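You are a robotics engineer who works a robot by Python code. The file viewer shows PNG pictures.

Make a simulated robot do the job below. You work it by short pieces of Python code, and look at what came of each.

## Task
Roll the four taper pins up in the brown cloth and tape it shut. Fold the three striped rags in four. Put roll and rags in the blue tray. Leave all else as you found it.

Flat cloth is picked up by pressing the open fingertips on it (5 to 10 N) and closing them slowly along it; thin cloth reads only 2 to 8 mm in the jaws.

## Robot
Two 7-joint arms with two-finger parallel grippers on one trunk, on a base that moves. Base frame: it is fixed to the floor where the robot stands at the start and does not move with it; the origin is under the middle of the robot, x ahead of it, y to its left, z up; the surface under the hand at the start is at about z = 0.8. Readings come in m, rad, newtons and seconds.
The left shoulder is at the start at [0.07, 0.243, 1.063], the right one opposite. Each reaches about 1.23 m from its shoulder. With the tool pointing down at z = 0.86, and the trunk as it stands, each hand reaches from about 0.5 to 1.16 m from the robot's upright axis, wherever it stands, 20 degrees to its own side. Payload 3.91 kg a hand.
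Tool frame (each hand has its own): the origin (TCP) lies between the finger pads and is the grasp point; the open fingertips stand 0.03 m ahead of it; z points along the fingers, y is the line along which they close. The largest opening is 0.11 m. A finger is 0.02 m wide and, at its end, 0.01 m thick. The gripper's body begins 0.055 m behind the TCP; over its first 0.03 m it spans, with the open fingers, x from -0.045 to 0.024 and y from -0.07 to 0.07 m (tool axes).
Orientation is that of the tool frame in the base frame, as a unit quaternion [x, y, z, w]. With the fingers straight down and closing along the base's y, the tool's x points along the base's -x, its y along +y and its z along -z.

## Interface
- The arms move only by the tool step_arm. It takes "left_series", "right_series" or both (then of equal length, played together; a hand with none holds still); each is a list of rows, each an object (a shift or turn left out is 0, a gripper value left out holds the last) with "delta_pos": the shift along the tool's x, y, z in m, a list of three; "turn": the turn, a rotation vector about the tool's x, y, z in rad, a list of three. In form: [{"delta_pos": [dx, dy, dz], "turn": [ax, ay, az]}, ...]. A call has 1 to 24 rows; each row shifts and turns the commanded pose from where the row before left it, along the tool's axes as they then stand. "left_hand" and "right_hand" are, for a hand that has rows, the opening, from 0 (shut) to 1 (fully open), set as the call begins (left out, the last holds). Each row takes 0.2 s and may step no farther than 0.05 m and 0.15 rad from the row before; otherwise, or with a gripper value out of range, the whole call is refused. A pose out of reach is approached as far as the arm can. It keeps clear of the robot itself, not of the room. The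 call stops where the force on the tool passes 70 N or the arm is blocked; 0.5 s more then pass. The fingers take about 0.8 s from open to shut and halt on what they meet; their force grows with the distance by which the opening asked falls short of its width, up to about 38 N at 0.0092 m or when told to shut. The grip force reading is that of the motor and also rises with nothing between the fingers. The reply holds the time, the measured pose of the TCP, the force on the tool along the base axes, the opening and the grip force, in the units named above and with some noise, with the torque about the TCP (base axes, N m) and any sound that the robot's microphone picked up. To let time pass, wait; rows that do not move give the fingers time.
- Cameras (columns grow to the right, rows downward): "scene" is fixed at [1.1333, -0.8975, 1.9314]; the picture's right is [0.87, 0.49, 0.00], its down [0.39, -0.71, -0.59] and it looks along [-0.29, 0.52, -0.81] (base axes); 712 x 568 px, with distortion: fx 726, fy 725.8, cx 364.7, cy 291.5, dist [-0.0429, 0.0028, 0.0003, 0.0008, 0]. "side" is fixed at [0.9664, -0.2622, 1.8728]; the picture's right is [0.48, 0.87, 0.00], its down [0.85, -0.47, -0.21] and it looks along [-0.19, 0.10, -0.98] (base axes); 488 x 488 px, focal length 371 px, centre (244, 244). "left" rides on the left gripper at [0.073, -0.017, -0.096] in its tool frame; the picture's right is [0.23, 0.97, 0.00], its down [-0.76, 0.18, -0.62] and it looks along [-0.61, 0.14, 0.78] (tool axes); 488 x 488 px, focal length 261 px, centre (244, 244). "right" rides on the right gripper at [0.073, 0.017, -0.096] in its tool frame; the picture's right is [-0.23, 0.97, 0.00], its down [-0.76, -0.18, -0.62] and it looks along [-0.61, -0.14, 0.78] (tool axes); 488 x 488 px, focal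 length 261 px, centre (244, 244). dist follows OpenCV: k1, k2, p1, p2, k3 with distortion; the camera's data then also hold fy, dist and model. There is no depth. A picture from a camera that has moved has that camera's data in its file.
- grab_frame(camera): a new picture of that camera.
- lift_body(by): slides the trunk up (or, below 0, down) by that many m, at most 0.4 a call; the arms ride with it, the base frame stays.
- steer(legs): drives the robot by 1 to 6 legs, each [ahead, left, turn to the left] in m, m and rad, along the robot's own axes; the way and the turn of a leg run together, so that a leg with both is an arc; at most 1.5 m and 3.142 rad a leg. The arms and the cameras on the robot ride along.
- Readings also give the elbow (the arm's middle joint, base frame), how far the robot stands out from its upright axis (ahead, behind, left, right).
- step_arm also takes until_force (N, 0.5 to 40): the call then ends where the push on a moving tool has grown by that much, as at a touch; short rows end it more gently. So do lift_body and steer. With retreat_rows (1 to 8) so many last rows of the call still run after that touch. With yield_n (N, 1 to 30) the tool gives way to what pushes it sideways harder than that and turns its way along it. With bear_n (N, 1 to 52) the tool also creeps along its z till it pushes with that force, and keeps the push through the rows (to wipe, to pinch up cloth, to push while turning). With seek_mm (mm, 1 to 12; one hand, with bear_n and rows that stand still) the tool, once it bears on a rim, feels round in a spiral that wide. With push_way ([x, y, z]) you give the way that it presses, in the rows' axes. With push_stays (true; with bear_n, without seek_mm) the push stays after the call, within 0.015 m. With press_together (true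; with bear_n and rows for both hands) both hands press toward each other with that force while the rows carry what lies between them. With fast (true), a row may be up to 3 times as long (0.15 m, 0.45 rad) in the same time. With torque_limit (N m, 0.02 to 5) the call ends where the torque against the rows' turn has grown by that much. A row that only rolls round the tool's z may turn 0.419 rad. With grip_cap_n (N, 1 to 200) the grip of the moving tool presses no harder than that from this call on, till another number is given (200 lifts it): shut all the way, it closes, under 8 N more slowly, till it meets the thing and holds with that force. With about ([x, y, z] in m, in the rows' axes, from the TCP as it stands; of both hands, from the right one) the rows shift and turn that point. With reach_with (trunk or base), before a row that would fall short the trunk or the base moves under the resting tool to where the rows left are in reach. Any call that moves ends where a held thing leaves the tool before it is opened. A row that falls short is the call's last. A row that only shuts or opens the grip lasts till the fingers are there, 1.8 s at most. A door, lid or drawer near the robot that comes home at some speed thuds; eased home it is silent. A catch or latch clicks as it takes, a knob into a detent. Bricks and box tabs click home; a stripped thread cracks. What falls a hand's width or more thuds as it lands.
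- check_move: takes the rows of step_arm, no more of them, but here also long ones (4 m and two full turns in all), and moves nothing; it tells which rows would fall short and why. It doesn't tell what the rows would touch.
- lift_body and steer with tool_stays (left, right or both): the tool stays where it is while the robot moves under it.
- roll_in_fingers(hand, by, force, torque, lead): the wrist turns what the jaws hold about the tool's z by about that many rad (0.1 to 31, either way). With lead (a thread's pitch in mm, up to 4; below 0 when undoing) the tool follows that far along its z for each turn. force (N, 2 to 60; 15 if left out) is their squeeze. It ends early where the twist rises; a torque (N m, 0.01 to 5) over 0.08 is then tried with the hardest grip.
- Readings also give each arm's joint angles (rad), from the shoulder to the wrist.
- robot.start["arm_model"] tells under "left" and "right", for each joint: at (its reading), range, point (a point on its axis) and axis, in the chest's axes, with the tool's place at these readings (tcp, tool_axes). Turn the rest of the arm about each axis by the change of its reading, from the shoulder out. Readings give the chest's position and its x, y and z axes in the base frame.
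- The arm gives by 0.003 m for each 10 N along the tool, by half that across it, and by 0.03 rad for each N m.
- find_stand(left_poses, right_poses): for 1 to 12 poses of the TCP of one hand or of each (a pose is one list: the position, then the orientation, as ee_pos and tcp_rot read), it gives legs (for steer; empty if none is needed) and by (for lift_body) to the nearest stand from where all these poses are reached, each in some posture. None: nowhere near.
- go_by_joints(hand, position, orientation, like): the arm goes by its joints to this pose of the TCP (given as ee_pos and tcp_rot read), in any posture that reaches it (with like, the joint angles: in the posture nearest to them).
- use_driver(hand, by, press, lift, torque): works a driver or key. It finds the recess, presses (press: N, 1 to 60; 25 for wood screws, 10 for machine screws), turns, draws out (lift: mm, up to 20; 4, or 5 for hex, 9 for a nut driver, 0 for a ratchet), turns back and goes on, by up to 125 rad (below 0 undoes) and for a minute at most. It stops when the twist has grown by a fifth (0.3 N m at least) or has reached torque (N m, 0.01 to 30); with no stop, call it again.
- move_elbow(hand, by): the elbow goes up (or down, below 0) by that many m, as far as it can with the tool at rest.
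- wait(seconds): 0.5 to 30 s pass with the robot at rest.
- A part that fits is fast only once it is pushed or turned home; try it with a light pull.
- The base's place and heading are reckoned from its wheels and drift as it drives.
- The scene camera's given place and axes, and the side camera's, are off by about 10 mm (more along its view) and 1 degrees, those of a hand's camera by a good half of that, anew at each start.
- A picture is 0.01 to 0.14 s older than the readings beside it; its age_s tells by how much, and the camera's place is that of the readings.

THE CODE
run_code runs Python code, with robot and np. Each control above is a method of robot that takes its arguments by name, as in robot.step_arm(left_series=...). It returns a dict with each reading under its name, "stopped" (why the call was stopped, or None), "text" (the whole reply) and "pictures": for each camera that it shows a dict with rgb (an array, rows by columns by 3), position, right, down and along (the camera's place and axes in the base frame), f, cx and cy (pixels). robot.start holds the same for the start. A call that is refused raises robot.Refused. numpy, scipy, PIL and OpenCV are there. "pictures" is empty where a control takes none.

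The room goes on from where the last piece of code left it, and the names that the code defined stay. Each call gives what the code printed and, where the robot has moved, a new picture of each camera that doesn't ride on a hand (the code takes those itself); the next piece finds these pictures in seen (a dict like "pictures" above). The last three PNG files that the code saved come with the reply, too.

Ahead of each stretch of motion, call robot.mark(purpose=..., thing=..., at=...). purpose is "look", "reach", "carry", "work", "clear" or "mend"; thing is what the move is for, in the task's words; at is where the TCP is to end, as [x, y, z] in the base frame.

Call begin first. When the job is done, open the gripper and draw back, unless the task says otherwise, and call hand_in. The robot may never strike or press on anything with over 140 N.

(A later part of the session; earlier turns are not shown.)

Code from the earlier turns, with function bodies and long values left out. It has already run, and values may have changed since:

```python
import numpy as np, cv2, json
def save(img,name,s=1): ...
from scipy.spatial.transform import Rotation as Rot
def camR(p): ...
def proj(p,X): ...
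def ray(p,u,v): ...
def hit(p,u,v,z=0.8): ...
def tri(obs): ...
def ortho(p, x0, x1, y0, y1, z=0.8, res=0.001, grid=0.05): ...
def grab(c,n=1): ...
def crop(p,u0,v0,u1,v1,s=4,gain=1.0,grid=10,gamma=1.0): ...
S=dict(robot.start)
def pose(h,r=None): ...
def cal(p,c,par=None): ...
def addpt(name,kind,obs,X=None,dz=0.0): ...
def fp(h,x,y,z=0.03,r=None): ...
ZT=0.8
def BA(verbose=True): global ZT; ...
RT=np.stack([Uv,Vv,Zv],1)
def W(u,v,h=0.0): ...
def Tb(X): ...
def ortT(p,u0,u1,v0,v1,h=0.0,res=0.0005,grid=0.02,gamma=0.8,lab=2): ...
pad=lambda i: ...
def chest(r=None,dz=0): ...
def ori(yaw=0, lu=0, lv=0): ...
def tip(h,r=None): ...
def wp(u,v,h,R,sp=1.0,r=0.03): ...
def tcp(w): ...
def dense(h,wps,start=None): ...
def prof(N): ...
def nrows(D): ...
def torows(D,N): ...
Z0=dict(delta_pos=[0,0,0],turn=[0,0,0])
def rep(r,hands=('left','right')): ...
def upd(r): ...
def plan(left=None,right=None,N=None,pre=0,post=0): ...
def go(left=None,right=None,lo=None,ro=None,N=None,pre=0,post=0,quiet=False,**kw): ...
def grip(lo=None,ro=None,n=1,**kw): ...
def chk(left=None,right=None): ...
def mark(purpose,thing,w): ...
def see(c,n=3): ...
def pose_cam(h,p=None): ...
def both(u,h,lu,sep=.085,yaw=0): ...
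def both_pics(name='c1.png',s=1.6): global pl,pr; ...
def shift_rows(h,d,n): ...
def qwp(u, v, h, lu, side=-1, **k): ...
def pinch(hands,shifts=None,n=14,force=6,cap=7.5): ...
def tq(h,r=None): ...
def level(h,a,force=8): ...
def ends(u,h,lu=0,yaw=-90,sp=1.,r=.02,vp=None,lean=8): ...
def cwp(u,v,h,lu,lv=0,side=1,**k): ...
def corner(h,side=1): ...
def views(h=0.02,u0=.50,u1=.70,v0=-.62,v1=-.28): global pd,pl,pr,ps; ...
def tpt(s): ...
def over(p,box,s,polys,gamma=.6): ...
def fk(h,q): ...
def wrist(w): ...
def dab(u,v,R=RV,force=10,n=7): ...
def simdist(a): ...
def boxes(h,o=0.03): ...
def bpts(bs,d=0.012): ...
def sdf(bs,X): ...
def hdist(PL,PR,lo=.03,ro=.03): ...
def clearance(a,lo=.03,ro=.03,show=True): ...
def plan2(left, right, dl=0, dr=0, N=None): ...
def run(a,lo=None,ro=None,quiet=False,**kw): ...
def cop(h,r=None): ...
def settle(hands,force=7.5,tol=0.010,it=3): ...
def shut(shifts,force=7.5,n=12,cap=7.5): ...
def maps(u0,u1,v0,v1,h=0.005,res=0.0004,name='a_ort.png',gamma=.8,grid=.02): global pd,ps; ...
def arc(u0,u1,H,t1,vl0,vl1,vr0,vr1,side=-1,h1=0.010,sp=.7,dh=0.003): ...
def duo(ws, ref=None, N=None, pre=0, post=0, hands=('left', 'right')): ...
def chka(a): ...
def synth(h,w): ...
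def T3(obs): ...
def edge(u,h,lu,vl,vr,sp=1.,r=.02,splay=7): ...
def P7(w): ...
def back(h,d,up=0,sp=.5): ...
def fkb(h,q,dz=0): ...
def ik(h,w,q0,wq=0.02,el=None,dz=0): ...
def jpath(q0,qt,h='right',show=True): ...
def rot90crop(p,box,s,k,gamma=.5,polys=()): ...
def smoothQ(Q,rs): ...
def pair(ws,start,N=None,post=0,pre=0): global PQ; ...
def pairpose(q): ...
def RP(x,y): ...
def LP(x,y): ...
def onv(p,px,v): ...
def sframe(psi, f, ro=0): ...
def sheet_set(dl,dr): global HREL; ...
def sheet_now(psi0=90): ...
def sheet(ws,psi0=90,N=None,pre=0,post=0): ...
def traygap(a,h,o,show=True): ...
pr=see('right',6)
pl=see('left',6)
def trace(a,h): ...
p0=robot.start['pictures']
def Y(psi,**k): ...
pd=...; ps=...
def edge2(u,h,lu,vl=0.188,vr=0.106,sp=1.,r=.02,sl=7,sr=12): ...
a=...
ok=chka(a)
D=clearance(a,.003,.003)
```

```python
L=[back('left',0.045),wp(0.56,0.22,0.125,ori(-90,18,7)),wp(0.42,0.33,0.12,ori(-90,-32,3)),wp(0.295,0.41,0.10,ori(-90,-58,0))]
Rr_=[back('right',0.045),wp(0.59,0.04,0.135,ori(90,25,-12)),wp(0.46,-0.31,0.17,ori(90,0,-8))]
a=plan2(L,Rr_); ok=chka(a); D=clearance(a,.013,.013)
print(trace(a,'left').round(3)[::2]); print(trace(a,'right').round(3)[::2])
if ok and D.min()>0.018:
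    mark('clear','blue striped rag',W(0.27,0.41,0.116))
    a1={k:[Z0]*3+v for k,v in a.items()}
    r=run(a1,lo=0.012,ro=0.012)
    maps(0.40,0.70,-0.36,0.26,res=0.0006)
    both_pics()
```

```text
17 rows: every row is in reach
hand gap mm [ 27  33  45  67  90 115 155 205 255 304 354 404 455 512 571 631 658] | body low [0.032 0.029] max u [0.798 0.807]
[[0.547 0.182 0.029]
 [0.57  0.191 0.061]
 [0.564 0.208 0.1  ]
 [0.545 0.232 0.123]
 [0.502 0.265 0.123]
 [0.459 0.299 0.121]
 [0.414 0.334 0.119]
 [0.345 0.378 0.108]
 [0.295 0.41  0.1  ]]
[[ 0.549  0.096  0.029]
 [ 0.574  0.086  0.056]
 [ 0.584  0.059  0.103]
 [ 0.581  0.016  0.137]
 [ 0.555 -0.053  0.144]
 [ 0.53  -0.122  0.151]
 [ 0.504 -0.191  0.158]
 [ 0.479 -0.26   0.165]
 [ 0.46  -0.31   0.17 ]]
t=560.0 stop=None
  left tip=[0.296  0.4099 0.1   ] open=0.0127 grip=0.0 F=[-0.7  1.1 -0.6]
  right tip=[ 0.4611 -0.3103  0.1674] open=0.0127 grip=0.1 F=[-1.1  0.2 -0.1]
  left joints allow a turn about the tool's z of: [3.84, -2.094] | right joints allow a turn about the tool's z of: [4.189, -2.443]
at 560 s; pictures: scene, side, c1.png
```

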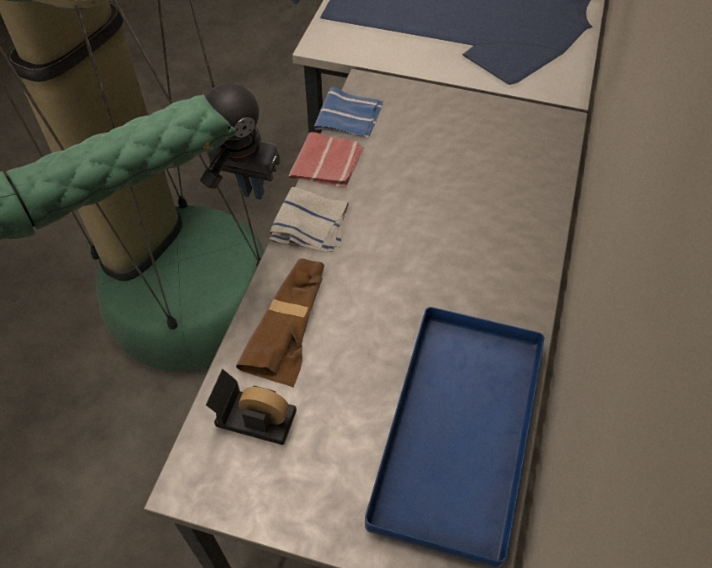

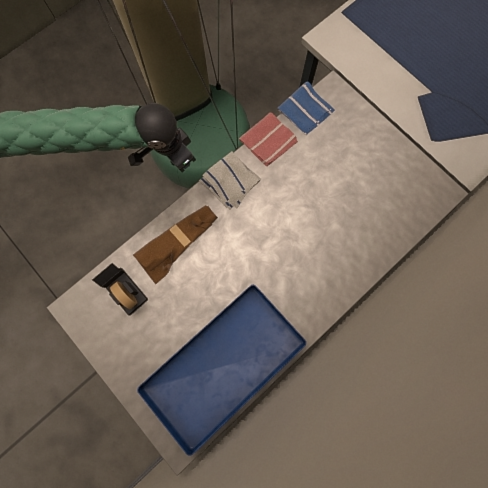

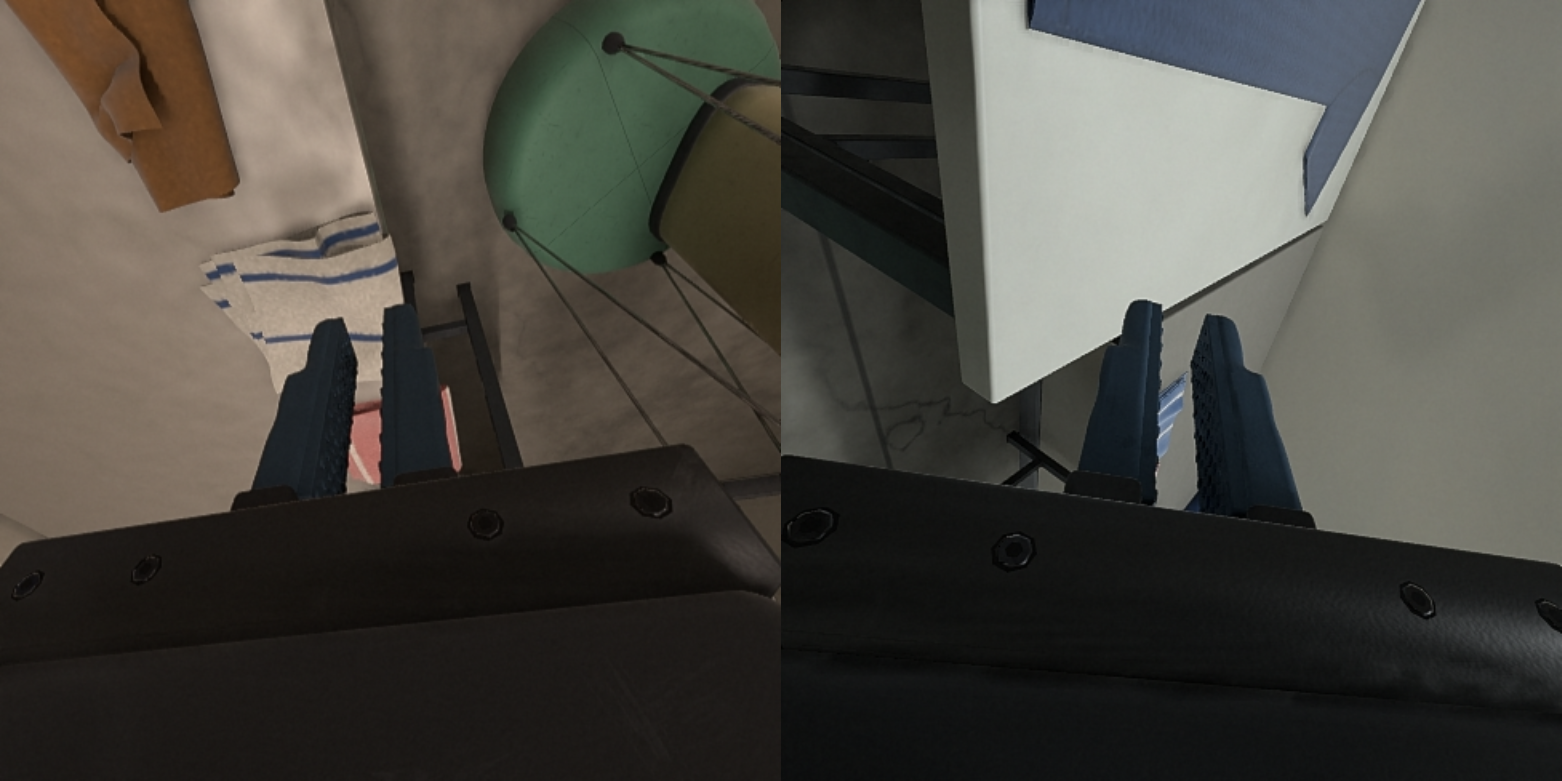

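```python
ps=see('scene',5); pd=see('side',5); pr=see('right',5); pl=see('left',5)
PRE=dict(ps=ps,pd=pd,pr=pr,pl=pl)
save(np.vstack([ortT(ps,0.42,0.66,-0.62,0.24,h=.008,res=.0005),ortT(pd,0.42,0.66,-0.62,0.24,h=.008,res=.0005)]),'a_ort.png')
save(crop(pr,110,115,270,255,s=8,gamma=.7),'c1.png')
print(RT, ZT, S['robot x, y, heading'], S['stands out'])
```

```text
[[ 0.97476119 -0.22325012  0.        ]
 [ 0.22325012  0.97476119  0.        ]
 [ 0.          0.          1.        ]] 0.796884068572672 [-0.0007, 0.0014, -0.003] [0.58, 0.27, 0.86, 0.76]
at 560 s; pictures: a_ort.png, c1.png
```

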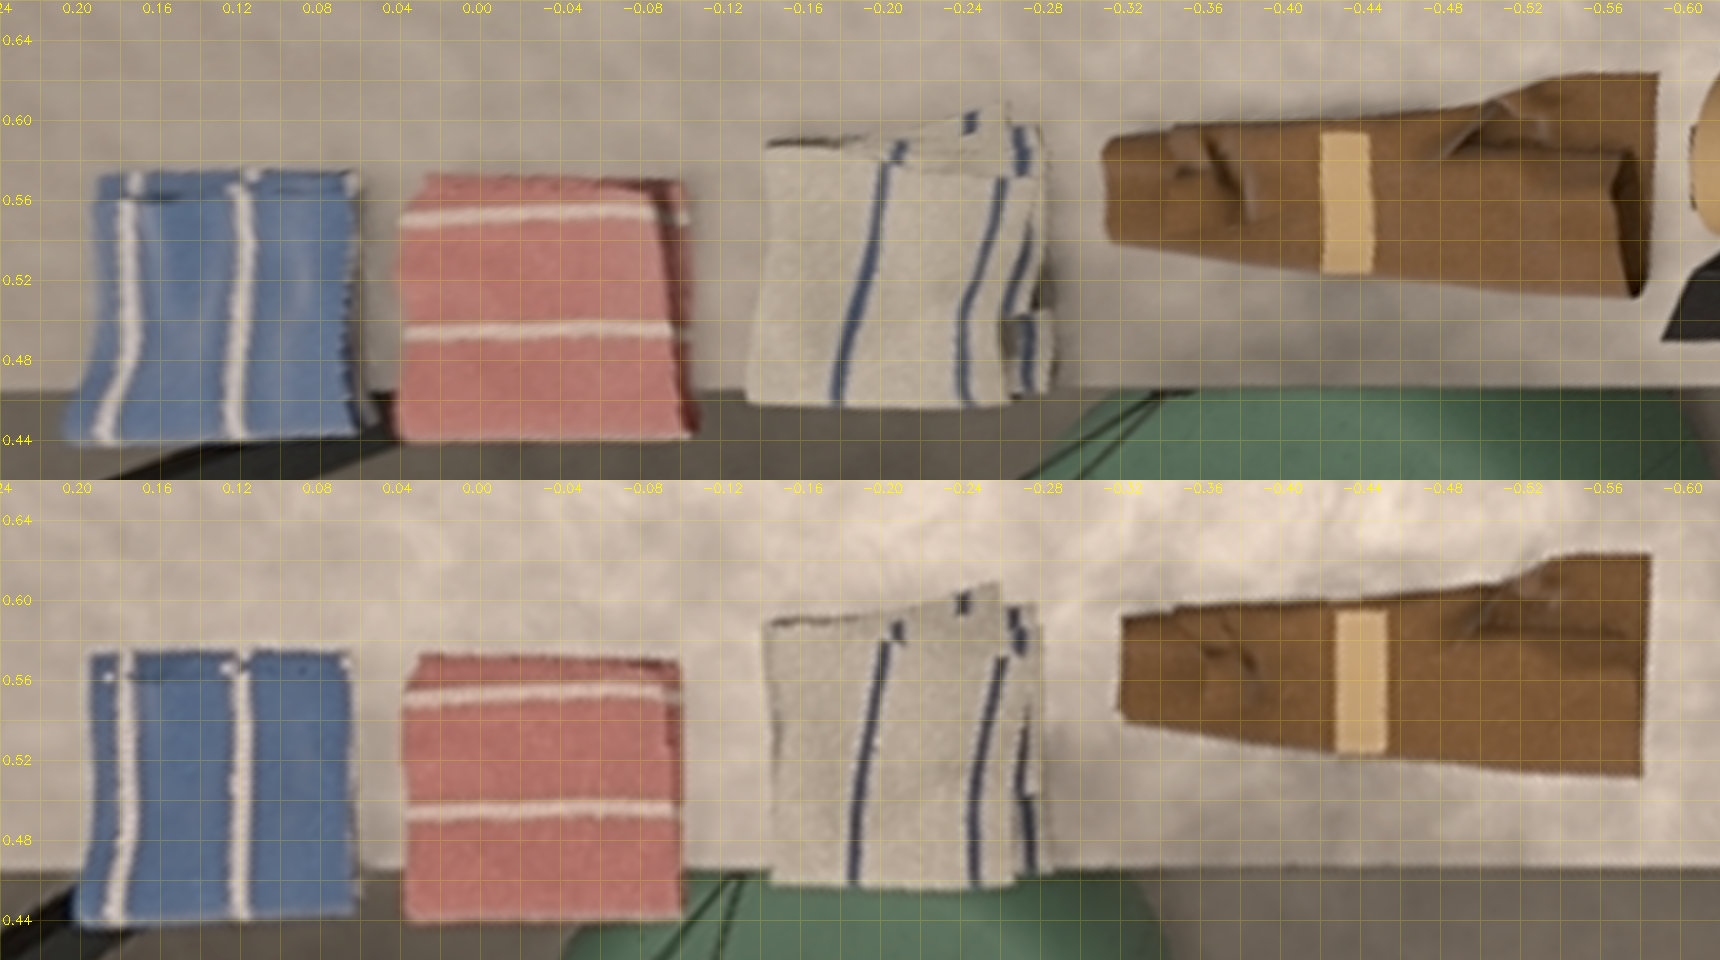

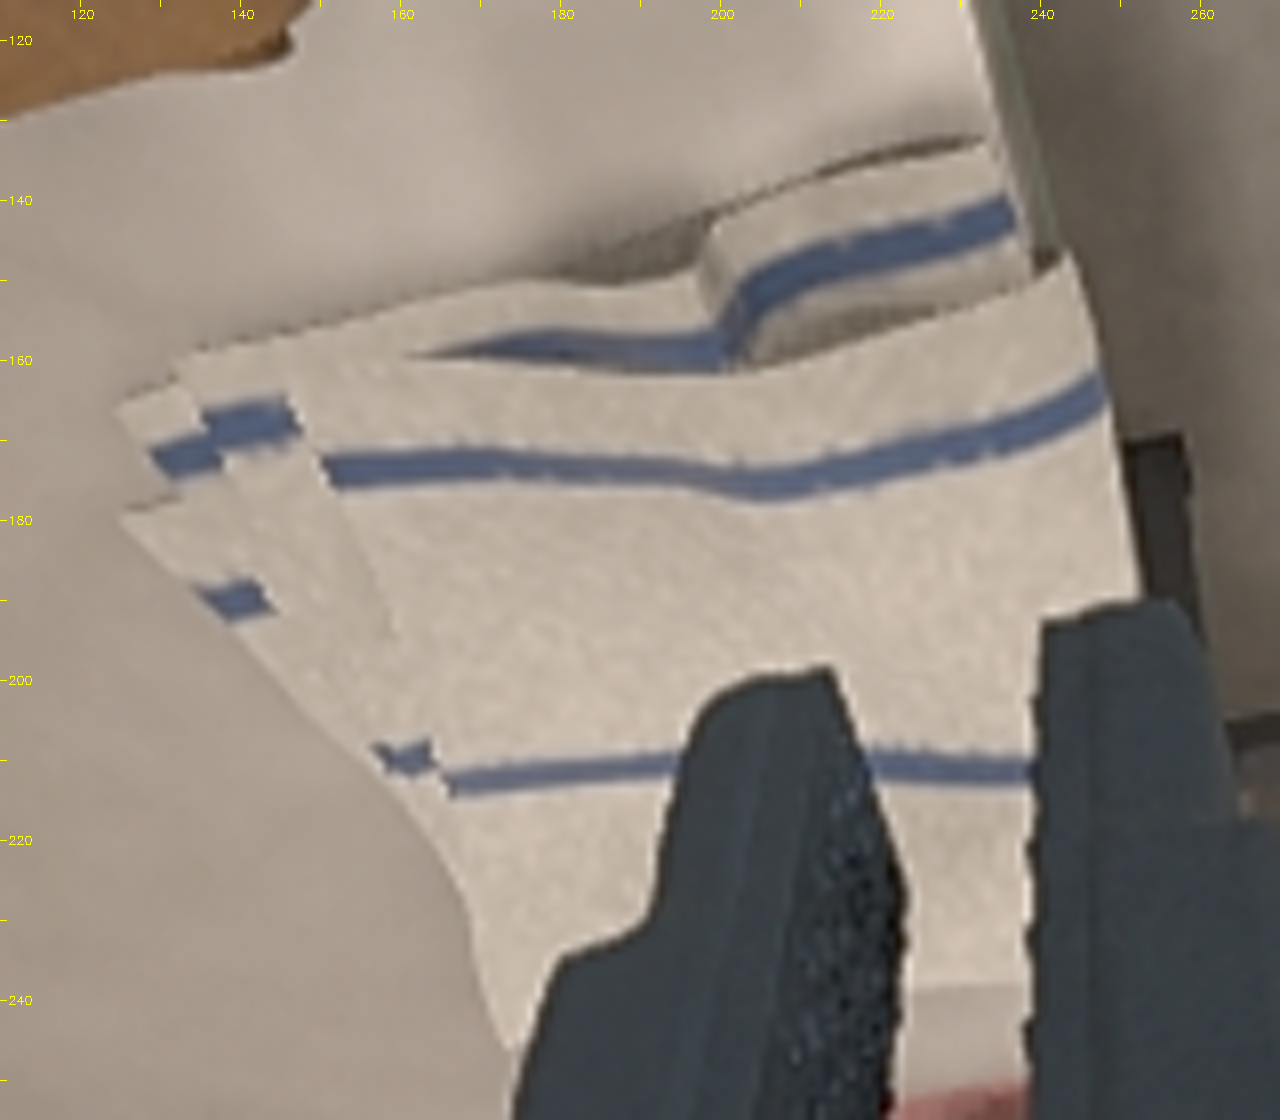

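```python
r0=cal(p0['right'],'right')
for px in [(2,283),(20,292),(35,283),(2,200),(2,2),(2,140),(60,270)]: print(px,Tb(hit(r0,*px,0.0)).round(2))
print('elbows',Tb(np.array(S['left_elbow'])).round(3),Tb(np.array(S['right_elbow'])).round(3))
for px in [(0,0),(0,120),(0,244),(0,360),(0,487),(100,487)]:
    print(px,[Tb(hit(pd,*px,z)).round(2) for z in (0.0,0.8,1.2)])
save(crop(r0,0,120,160,340,s=4,gamma=.5),'c1.png')
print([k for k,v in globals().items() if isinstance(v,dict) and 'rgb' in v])
```

```text
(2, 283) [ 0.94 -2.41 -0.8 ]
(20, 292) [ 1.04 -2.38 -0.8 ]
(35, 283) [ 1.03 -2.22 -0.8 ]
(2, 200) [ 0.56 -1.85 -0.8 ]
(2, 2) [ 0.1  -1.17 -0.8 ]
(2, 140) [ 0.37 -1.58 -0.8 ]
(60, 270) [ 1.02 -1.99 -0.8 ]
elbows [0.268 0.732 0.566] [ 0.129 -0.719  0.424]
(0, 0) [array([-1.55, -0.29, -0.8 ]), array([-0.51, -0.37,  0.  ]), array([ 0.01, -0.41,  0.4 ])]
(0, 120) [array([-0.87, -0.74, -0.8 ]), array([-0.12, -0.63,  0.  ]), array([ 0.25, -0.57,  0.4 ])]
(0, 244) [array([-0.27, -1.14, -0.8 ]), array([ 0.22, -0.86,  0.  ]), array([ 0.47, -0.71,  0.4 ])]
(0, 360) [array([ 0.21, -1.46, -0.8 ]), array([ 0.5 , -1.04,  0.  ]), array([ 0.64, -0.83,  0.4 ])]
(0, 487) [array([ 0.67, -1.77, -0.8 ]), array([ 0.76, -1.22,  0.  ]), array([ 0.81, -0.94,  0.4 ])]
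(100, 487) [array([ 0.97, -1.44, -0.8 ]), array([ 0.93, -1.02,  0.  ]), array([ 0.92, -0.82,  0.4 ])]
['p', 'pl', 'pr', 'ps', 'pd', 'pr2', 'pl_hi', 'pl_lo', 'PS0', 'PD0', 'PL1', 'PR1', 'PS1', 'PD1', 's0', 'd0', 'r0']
at 560 s; pictures: c1.png
```

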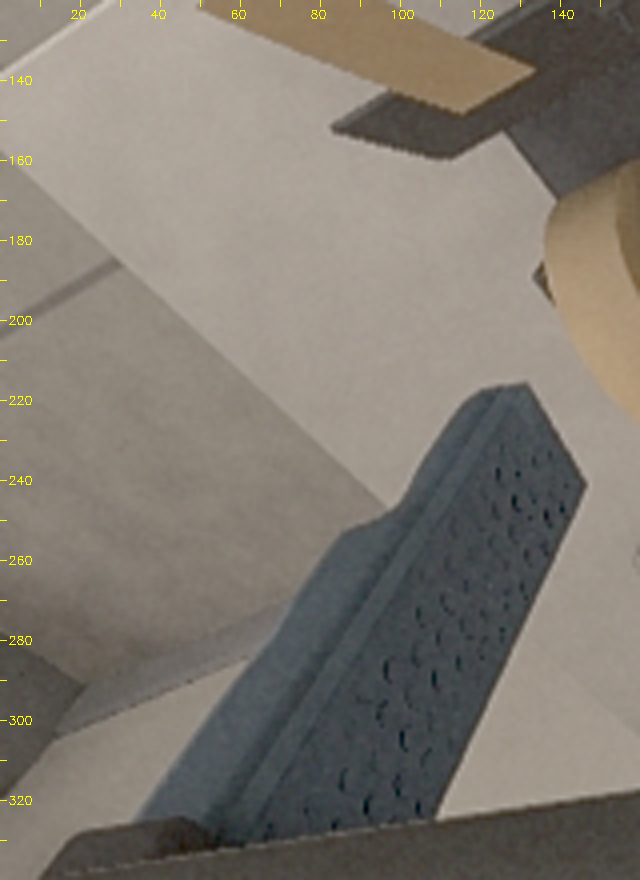

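```python
from scipy.ndimage import uniform_filter1d
def hori(th,tau):   # left hand leading a pack: heading th, leaning that way by tau
    return Rot.from_rotvec([0,0,np.radians(th-180)])*ori(-90,-tau,0)
def ell(H,l0=0.097): return np.sqrt(np.maximum(l0**2-0.9*np.maximum(H-0.012,0)**2,1e-4))-0.1*np.maximum(H-0.012,0)
def tow(t0,th0,tau0,segs,l0=0.097,sm=25):
    # t0: tips now; segs: (ds, dth, H, tau, sp). returns dense list of (tip, th, tau, sp, P)
    P=np.array(t0[:2])-ell(t0[2],l0)*np.array([np.cos(np.radians(th0)),np.sin(np.radians(th0))]); th,H,tau=th0,t0[2],tau0
    out=[[P[0],P[1],th,H,tau,segs[0][4]]]
    for ds,dth,H1,tau1,sp in segs:
        n=int(max(abs(ds)/0.001,abs(dth)/0.6,abs(H1-H)/0.001,abs(tau1-tau)/0.6,4)); dH,dt=(H1-H)/n,(tau1-tau)/n
        for i in range(n):
            th+=dth/n/2; P=P+ds/n*np.array([np.cos(np.radians(th)),np.sin(np.radians(th))]); th+=dth/n/2; H+=dH; tau+=dt
            out.append([P[0],P[1],th,H,tau,sp])
    Q=np.array(out); k=sm//2
    pad=np.vstack([2*Q[0]-Q[k:0:-1],Q,2*Q[-1]-Q[-2:-k-2:-1]]); Qs=uniform_filter1d(pad,sm,axis=0)[k:-k]; Qs[:,5]=Q[:,5]
    tips=np.c_[Qs[:,0]+ell(Qs[:,3],l0)*np.cos(np.radians(Qs[:,2])),Qs[:,1]+ell(Qs[:,3],l0)*np.sin(np.radians(Qs[:,2])),Qs[:,3]]
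    return dict(tips=tips,th=Qs[:,2],tau=Qs[:,4],sp=Qs[:,5],P=Qs[:,:2])
def towrows(T,i0=0,i1=None,off=(0,0),start=None,rot=0.142):
    sl=slice(i0,i1); tips=T['tips'][sl]-np.array([off[0],off[1],0]); Rs=Rot.concatenate([hori(a_,b_) for a_,b_ in zip(T['th'][sl],T['tau'][sl])])
    Tp=np.array([W(*t) for t in tips]); P0,R0_=start or pose('left'); fade=np.clip(1-np.arange(len(Tp))/min(25,len(Tp)-1),0,1)
    Rs=Rs*Rot.from_rotvec(fade[:,None]*(Rs[0].inv()*R0_).as_rotvec()); Tp=Tp+fade[:,None]*(P0+R0_.apply([0,0,.03])-Tp[0])
    X=Tp-Rs.apply([0,0,.03]); sp=T['sp'][sl][1:]
    c=np.r_[0,np.cumsum(np.maximum(np.linalg.norm(np.diff(X,axis=0),axis=1)/(0.046*sp),(Rs[:-1].inv()*Rs[1:]).magnitude()/rot)+1e-7)]
    D=(X,Rs,c); return {'left_series':torows(D,nrows(D))}
segs=[(0,0,0.04,48,.3),(0.012,185,0.04,45,.4),(0.185,0,0.04,40,.6),(0.125,-70,0.06,33,.55),(0.11,-5,0.064,33,.5),(0.10,-12,0.03,38,.4),(0.20,-8,0.028,36,.5),(0.03,0,0.024,26,.3)]
T=tow([0.466,-0.21,0.012],180,70,segs)
print(np.c_[T['tips'],T['th'],T['tau'],T['P']][::60].round(3)); print(T['tips'][-1])
```

```text
[[ 4.66000e-01 -2.10000e-01  1.20000e-02  1.80000e+02  7.00000e+01
   5.63000e-01 -2.10000e-01]
 [ 4.74000e-01 -2.33000e-01  4.00000e-02  1.94416e+02  4.77660e+01
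   5.62000e-01 -2.10000e-01]
 [ 5.03000e-01 -2.81000e-01  4.00000e-02  2.30455e+02  4.71820e+01
   5.60000e-01 -2.11000e-01]
 [ 5.54000e-01 -3.04000e-01  4.00000e-02  2.66494e+02  4.65970e+01
   5.59000e-01 -2.13000e-01]
 [ 6.09000e-01 -2.92000e-01  4.00000e-02  3.02532e+02  4.60130e+01
   5.60000e-01 -2.16000e-01]
 [ 6.46000e-01 -2.50000e-01  4.00000e-02  3.38571e+02  4.54290e+01
   5.62000e-01 -2.17000e-01]
 [ 6.69000e-01 -2.08000e-01  4.00000e-02  3.65000e+02  4.45680e+01
   5.79000e-01 -2.16000e-01]
 [ 7.29000e-01 -2.03000e-01  4.00000e-02  3.65000e+02  4.29460e+01
   6.39000e-01 -2.11000e-01]
 [ 7.89000e-01 -1.98000e-01  4.00000e-02  3.65000e+02  4.13240e+01
   6.99000e-01 -2.06000e-01]
 [ 8.48000e-01 -2.03000e-01  4.20000e-02  3.58818e+02  3.93830e+01
   7.59000e-01 -2.01000e-01]
 [ 8.85000e-01 -2.68000e-01  5.10000e-02  3.25240e+02  3.60240e+01
   8.15000e-01 -2.19000e-01]
 [ 8.86000e-01 -3.39000e-01  6.00000e-02  2.95159e+02  3.30470e+01
   8.52000e-01 -2.65000e-01]
 [ 9.05000e-01 -3.94000e-01  6.20000e-02  2.92000e+02  3.30000e+01
   8.76000e-01 -3.21000e-01]
 [ 9.22000e-01 -4.54000e-01  5.90000e-02  2.88080e+02  3.38000e+01
   8.97000e-01 -3.77000e-01]
 [ 9.29000e-01 -5.24000e-01  3.80000e-02  2.80880e+02  3.68000e+01
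   9.12000e-01 -4.35000e-01]
 [ 9.31000e-01 -5.87000e-01  3.00000e-02  2.76560e+02  3.76400e+01
   9.20000e-01 -4.94000e-01]
 [ 9.32000e-01 -6.48000e-01  2.90000e-02  2.74160e+02  3.70400e+01
   9.26000e-01 -5.54000e-01]
 [ 9.32000e-01 -7.08000e-01  2.80000e-02  2.71760e+02  3.64400e+01
   9.29000e-01 -6.14000e-01]
 [ 9.29000e-01 -7.68000e-01  2.60000e-02  2.70000e+02  3.06670e+01
   9.29000e-01 -6.74000e-01]]
[ 0.92943525 -0.7829074   0.024     ]
at 560 s; pictures: none, as the robot has not moved
```

```python
def chk_poses(h,poses,other=None):
    P,R=pose(h); rows=[]
    for t,Rn in poses:
        Pn=W(*t)-Rn.apply([0,0,.03]); rows.append(dict(delta_pos=R.inv().apply(Pn-P).tolist(),turn=(R.inv()*Rn).as_rotvec().tolist())); P,R=Pn,Rn
    t=robot.check_move(**{h+'_series':rows})['text']; print(len(rows),t); return 'every row' in t
off=np.array([0.11,-0.62,0])
def coarse(T,n=20): 
    ii=np.linspace(0,len(T['th'])-1,n).astype(int); return [(T['tips'][i]-off,hori(T['th'][i],T['tau'][i])) for i in ii]
chk_poses('left',[(np.array([0.42,-0.21,0.01])-off,ori(-90,-75,0))]+coarse(T))
segsB=[(0,0,0.03,48,.3),(0.012,150,0.03,45,.4),(0.27,0,0.03,40,.6),(0.16,-40,0.04,36,.55),(0.17,-12,0.064,33,.5),(0.10,-8,0.035,36,.4),(0.02,0,0.028,36,.3)]
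TB=tow([0.458,0.13,0.012],180,70,segsB); print(TB['tips'][-1])
chk_poses('left',[(np.array([0.42,0.13,0.1])-off,ori(-90,-65,0)),(np.array([0.42,0.13,0.01])-off,ori(-90,-78,0))]+coarse(TB))
```

```text
21 every row is in reach
[ 0.9353268 -0.5121759  0.028    ]
22 every row is in reach
at 560 s; pictures: scene, side
```

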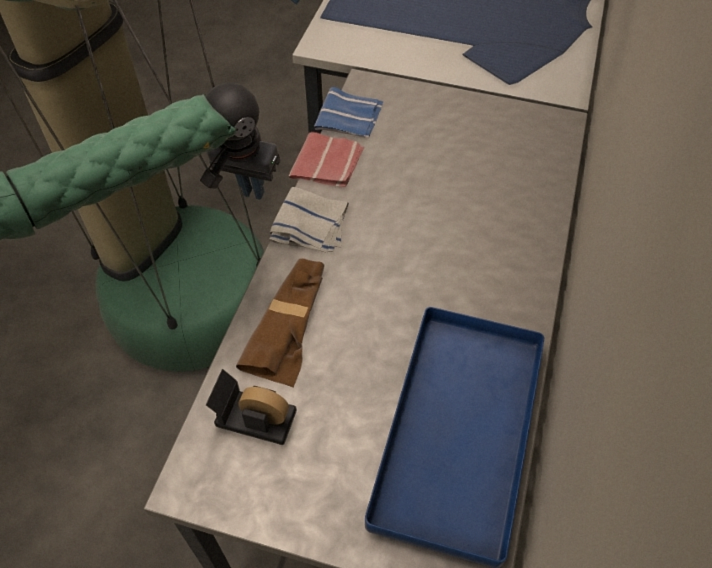

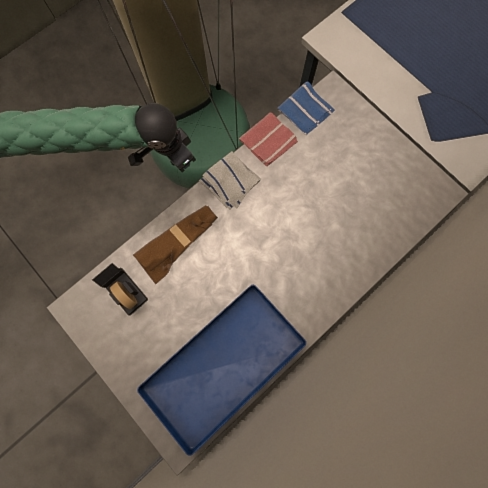

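```python
d=RT@np.array([0.11,-0.62,0]); hd=S['robot x, y, heading'][2]
leg=[float(d[0]*np.cos(hd)+d[1]*np.sin(hd)),float(-d[0]*np.sin(hd)+d[1]*np.cos(hd)),0.0]; print(leg)
mark('reach','white striped rag',pose('left')[0]+d)
r=upd(robot.steer(legs=[leg])); rep(r); print(S['robot x, y, heading'],S['stands out'])
both_pics()
```

```text
[0.24737707858787678, -0.5790549032598958, 0.0]
t=564.1 stop=None
  left tip=[ 0.4054 -0.2136  0.1006] open=0.0127 grip=0.0 F=[-0.6  1.3 -0.4]
  right tip=[ 0.5788 -0.9319  0.1674] open=0.0127 grip=0.0 F=[-0.8 -0.4  0.2]
[0.2536, -0.5848, 0.012] [0.58, 0.27, 0.86, 0.76]
at 564 s; pictures: scene, side, c1.png
```

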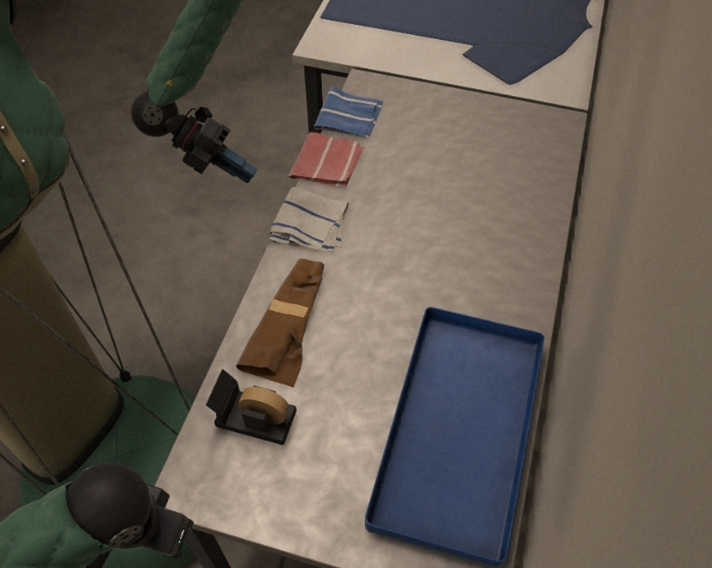

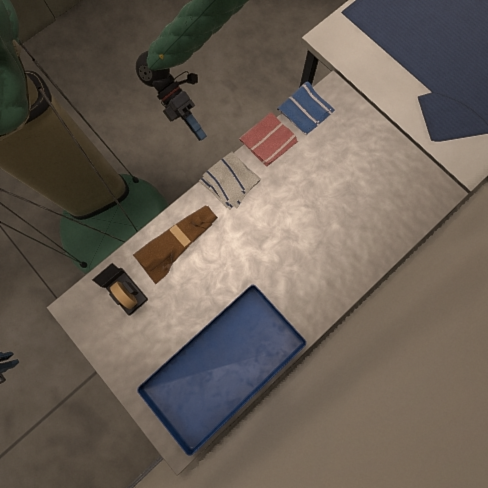

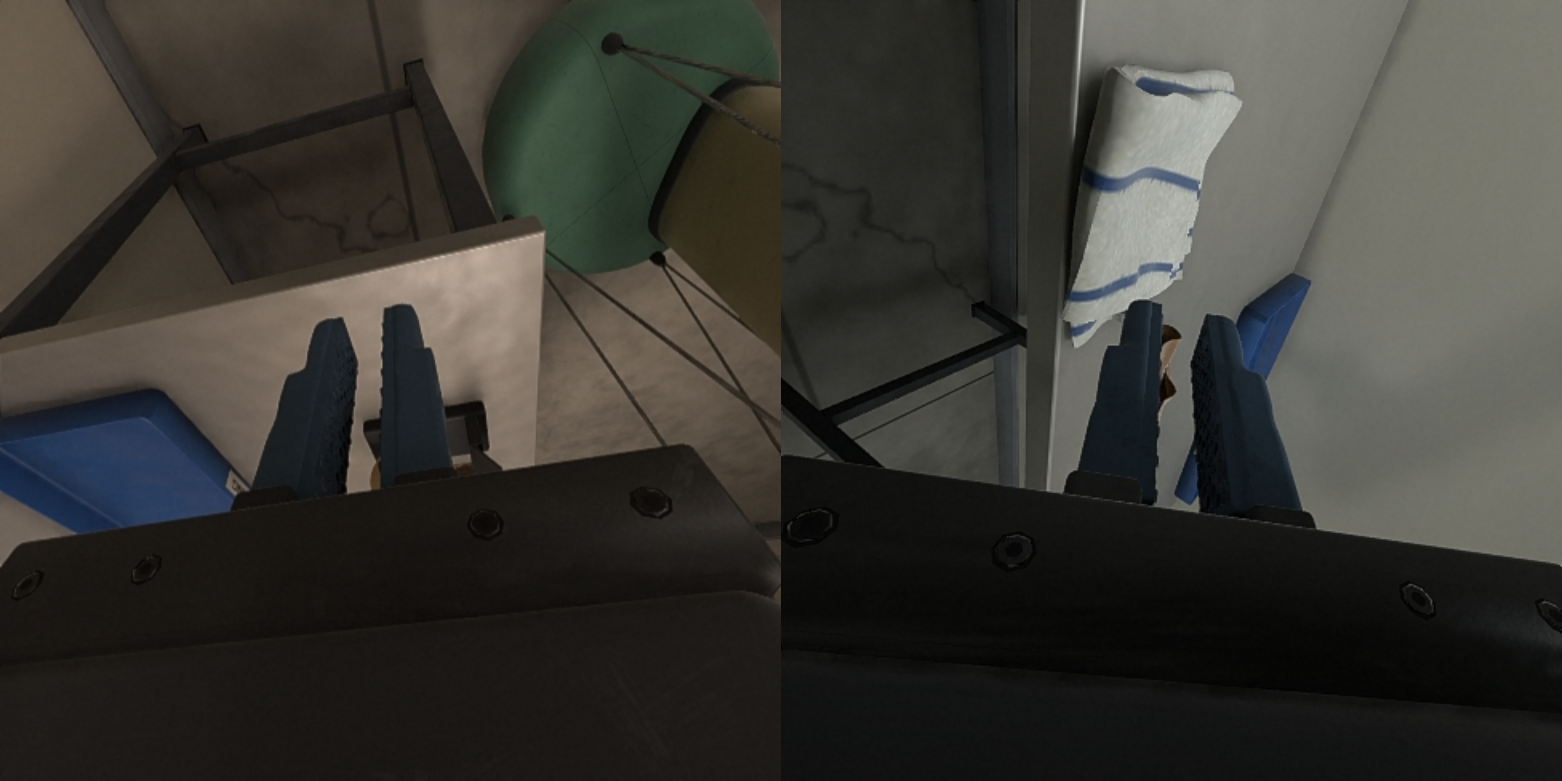

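```python
ps=see('scene',5); pd=see('side',5); pr=see('right',5); pl=see('left',5)
def fingerpolys(h,o):
    P,R=pose(h); out=[]
    for s in(1,-1):
        pts=[[-.01,s*o/2,.03],[.01,s*o/2,.03],[.01,s*o/2,-.055],[-.01,s*o/2,-.055]]
        out.append(([P+R.apply(q) for q in pts],(255,0,0) if s>0 else (0,255,0)))
    return out
A=over(ps,(205,130,275,200),10,fingerpolys('left',.0127)); B=over(pd,(160,90,230,160),10,fingerpolys('left',.0127))
save(np.hstack([A,B]),'c2.png')
ed=[([W(0.464,v,.003) for v in np.linspace(-.85,-.15,30)],(255,0,0)),([W(1.045,v,.003) for v in np.linspace(-.85,.0,30)],(255,0,0)),([W(.812,-.379,.044),W(1.029,-.379,.044),W(1.029,-.795,.044),W(.812,-.795,.044)],(0,255,0))]
save(np.hstack([over(pl,(150,0,400,330),3,ed),over(pr,(0,0,400,330),3,ed)]),'c1.png')
print('corner',Tb(hit(ps,146,511.5,ZT+.003)).round(4),Tb(hit(pd,47.5,308,ZT+.003)).round(4),Tb(hit(pr,340,145,ZT+.003)).round(4))
```

```text
corner [ 0.471  -0.8643  0.003 ] [ 0.4675 -0.8593  0.003 ] [ 0.4698 -0.863   0.003 ]
at 564 s; pictures: c2.png, c1.png
```

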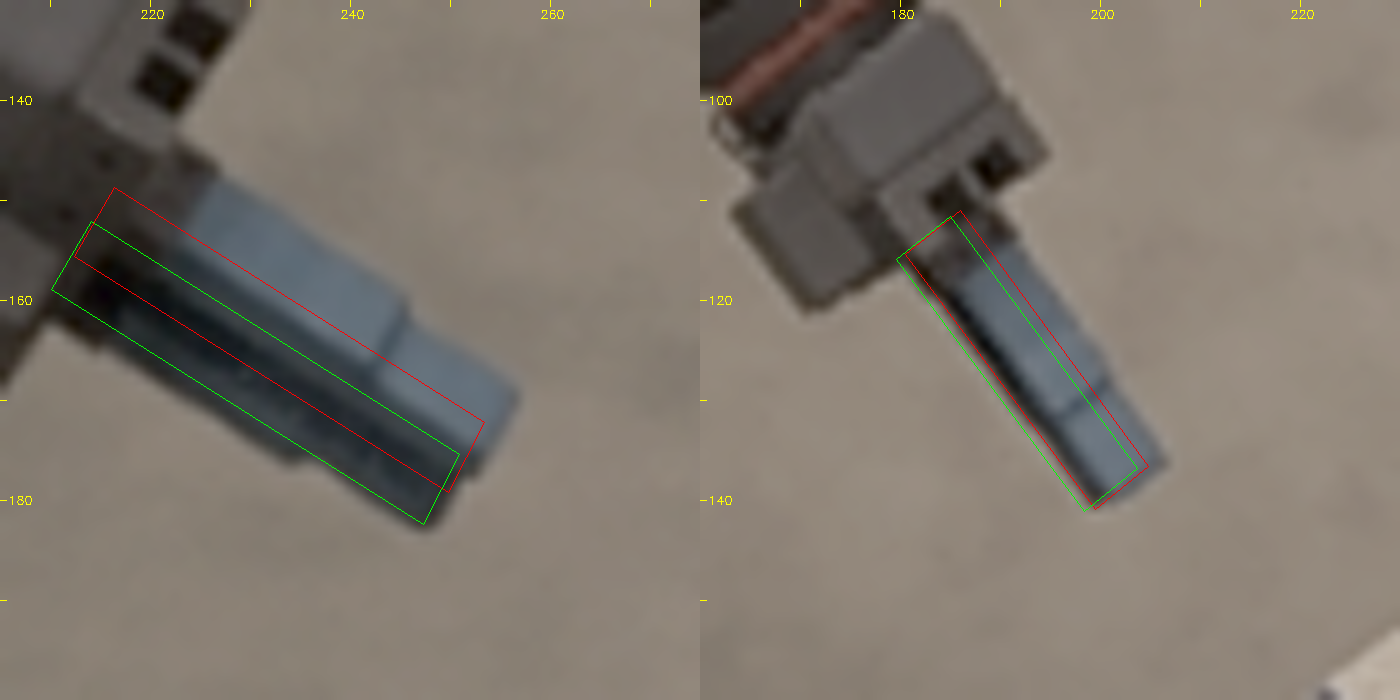

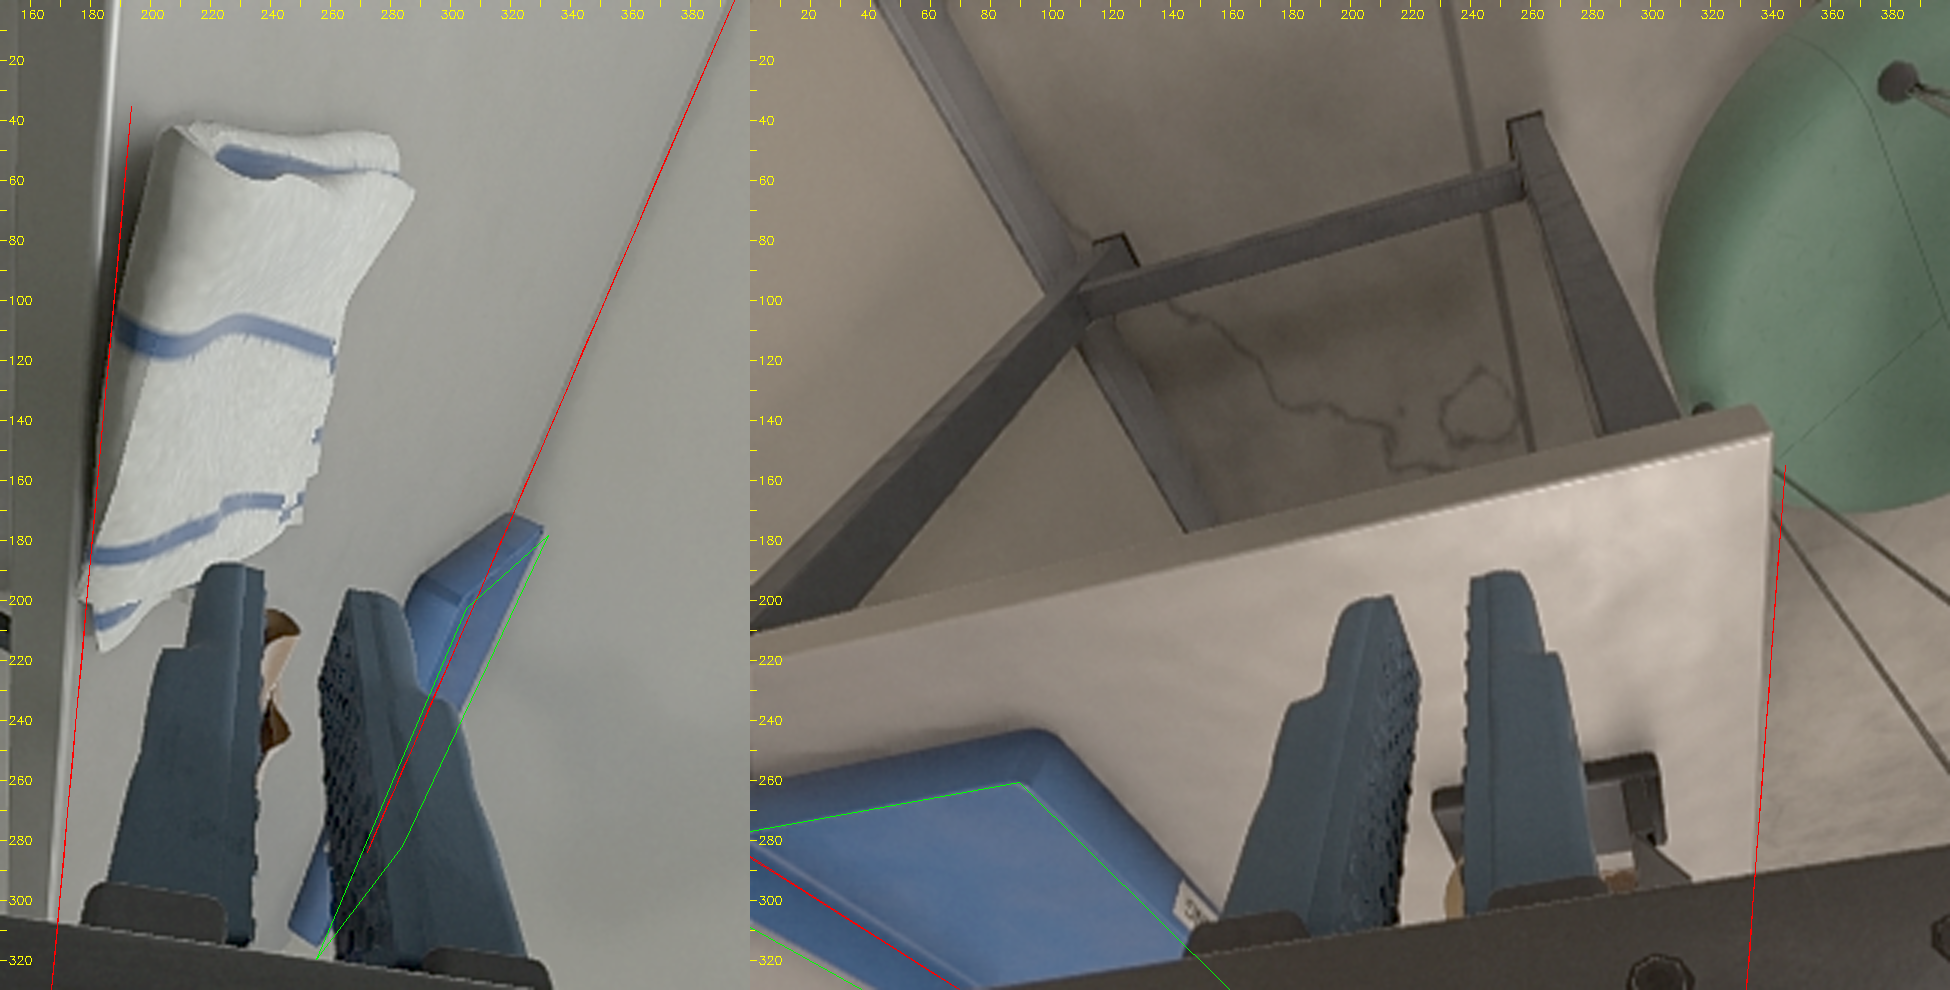

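```python
for px in [(188,5),(182.5,100),(177,190),(168,300)]: print(px,Tb(hit(pl,*px,ZT+.003)).round(4))
a=plan(left=[wp(0.405,-0.212,0.04,ori(-90,-70,0),sp=.6),wp(0.425,-0.212,0.012,ori(-90,-75,0),sp=.4)])
ok=chka(a); D=clearance(a,.046,.013)
if ok:
    mark('reach','white striped rag',W(0.43,-0.212,0.018))
    r=run(a,lo=0.046)
    pl=see('left',5)
    ed=[([W(0.464,v,.003) for v in np.linspace(-.85,-.15,30)],(255,0,0))]
    save(over(pl,(150,20,350,330),4,ed,gamma=.7),'c1.png')
```

```text
(188, 5) [ 0.457  -0.1365  0.003 ]
(182.5, 100) [ 0.4588 -0.1889  0.003 ]
(177, 190) [ 0.4611 -0.2632  0.003 ]
(168, 300) [ 0.4617 -0.4196  0.003 ]
6 rows: every row is in reach
hand gap mm [661 666 672 675 677 678] | body low [9.    0.248] max u [0.367 0.649]
t=565.8 stop=None
  left tip=[ 0.4249 -0.2117  0.0114] open=0.0456 grip=0.0 F=[-1.1  1.2  0. ]
  left joints allow a turn about the tool's z of: [4.014, -2.094]
at 566 s; pictures: scene, side, c1.png
```

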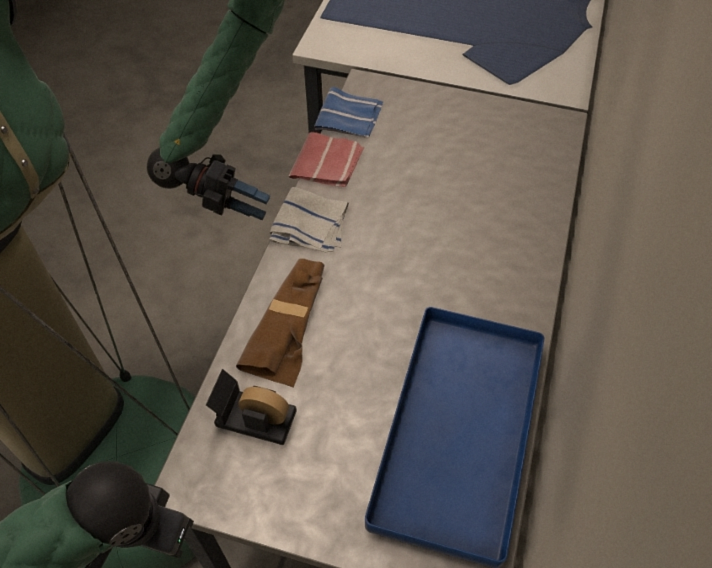

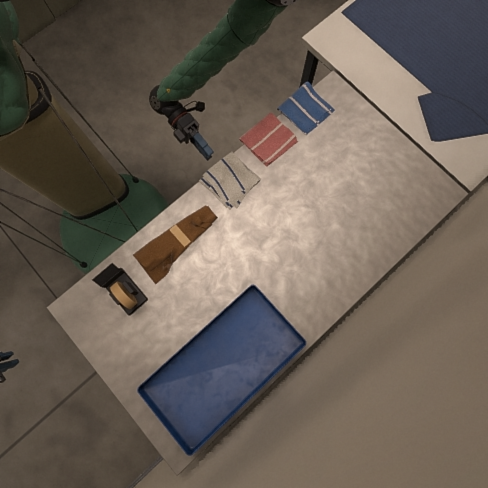

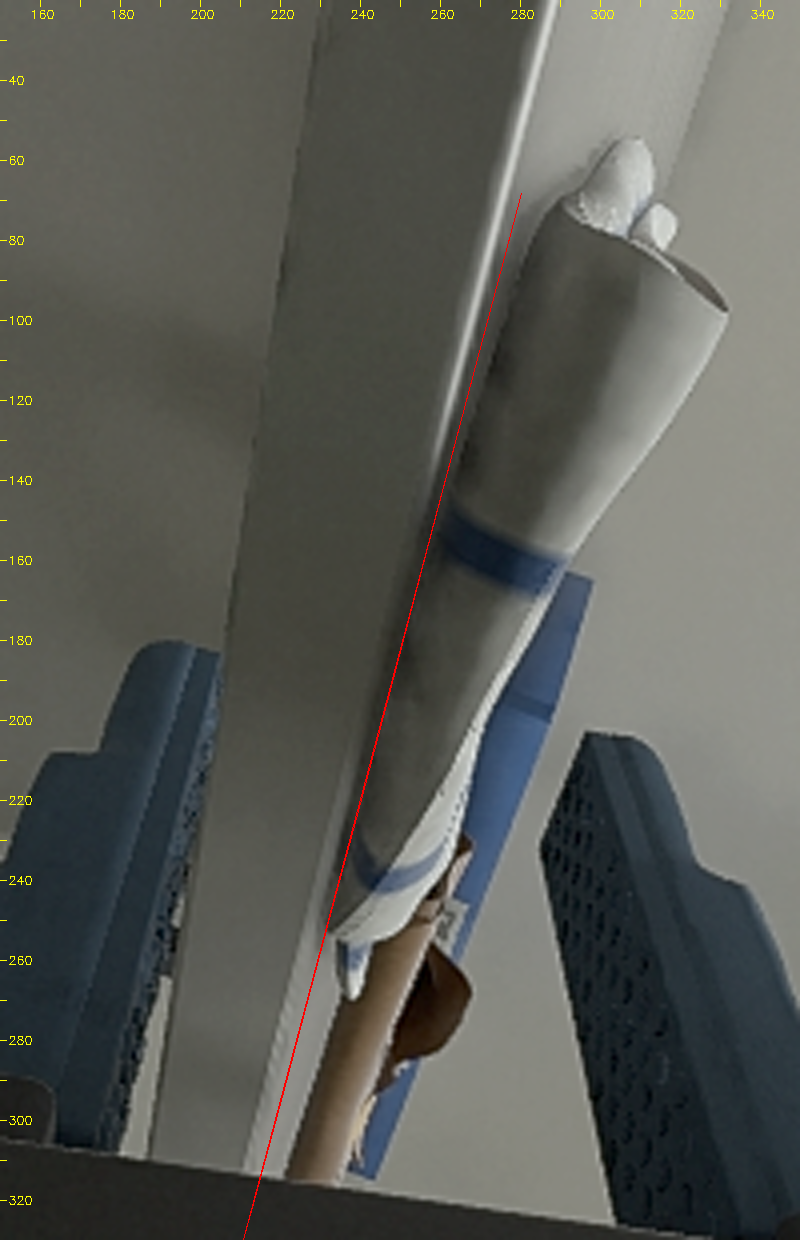

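```python
a=plan(left=[wp(0.445,-0.212,0.0135,ori(-90,-70,0),sp=.3,r=.005),wp(0.4632,-0.212,0.0128,ori(-90,-70,0),sp=.15)])
mark('reach','white striped rag',W(0.435,-0.212,0.023))
r=run(a,lo=0.031)
pl=see('left',3); A=over(pl,(150,20,350,330),3,ed,gamma=.7)
save(A,'c1.png')
```

```text
t=567.2 stop=None
  left tip=[ 0.4621 -0.2116  0.0128] open=0.0308 grip=0.6 F=[-2.8 -0.5 -0.6]
  left joints allow a turn about the tool's z of: [4.014, -2.094]
at 567 s; pictures: scene, side, c1.png
```

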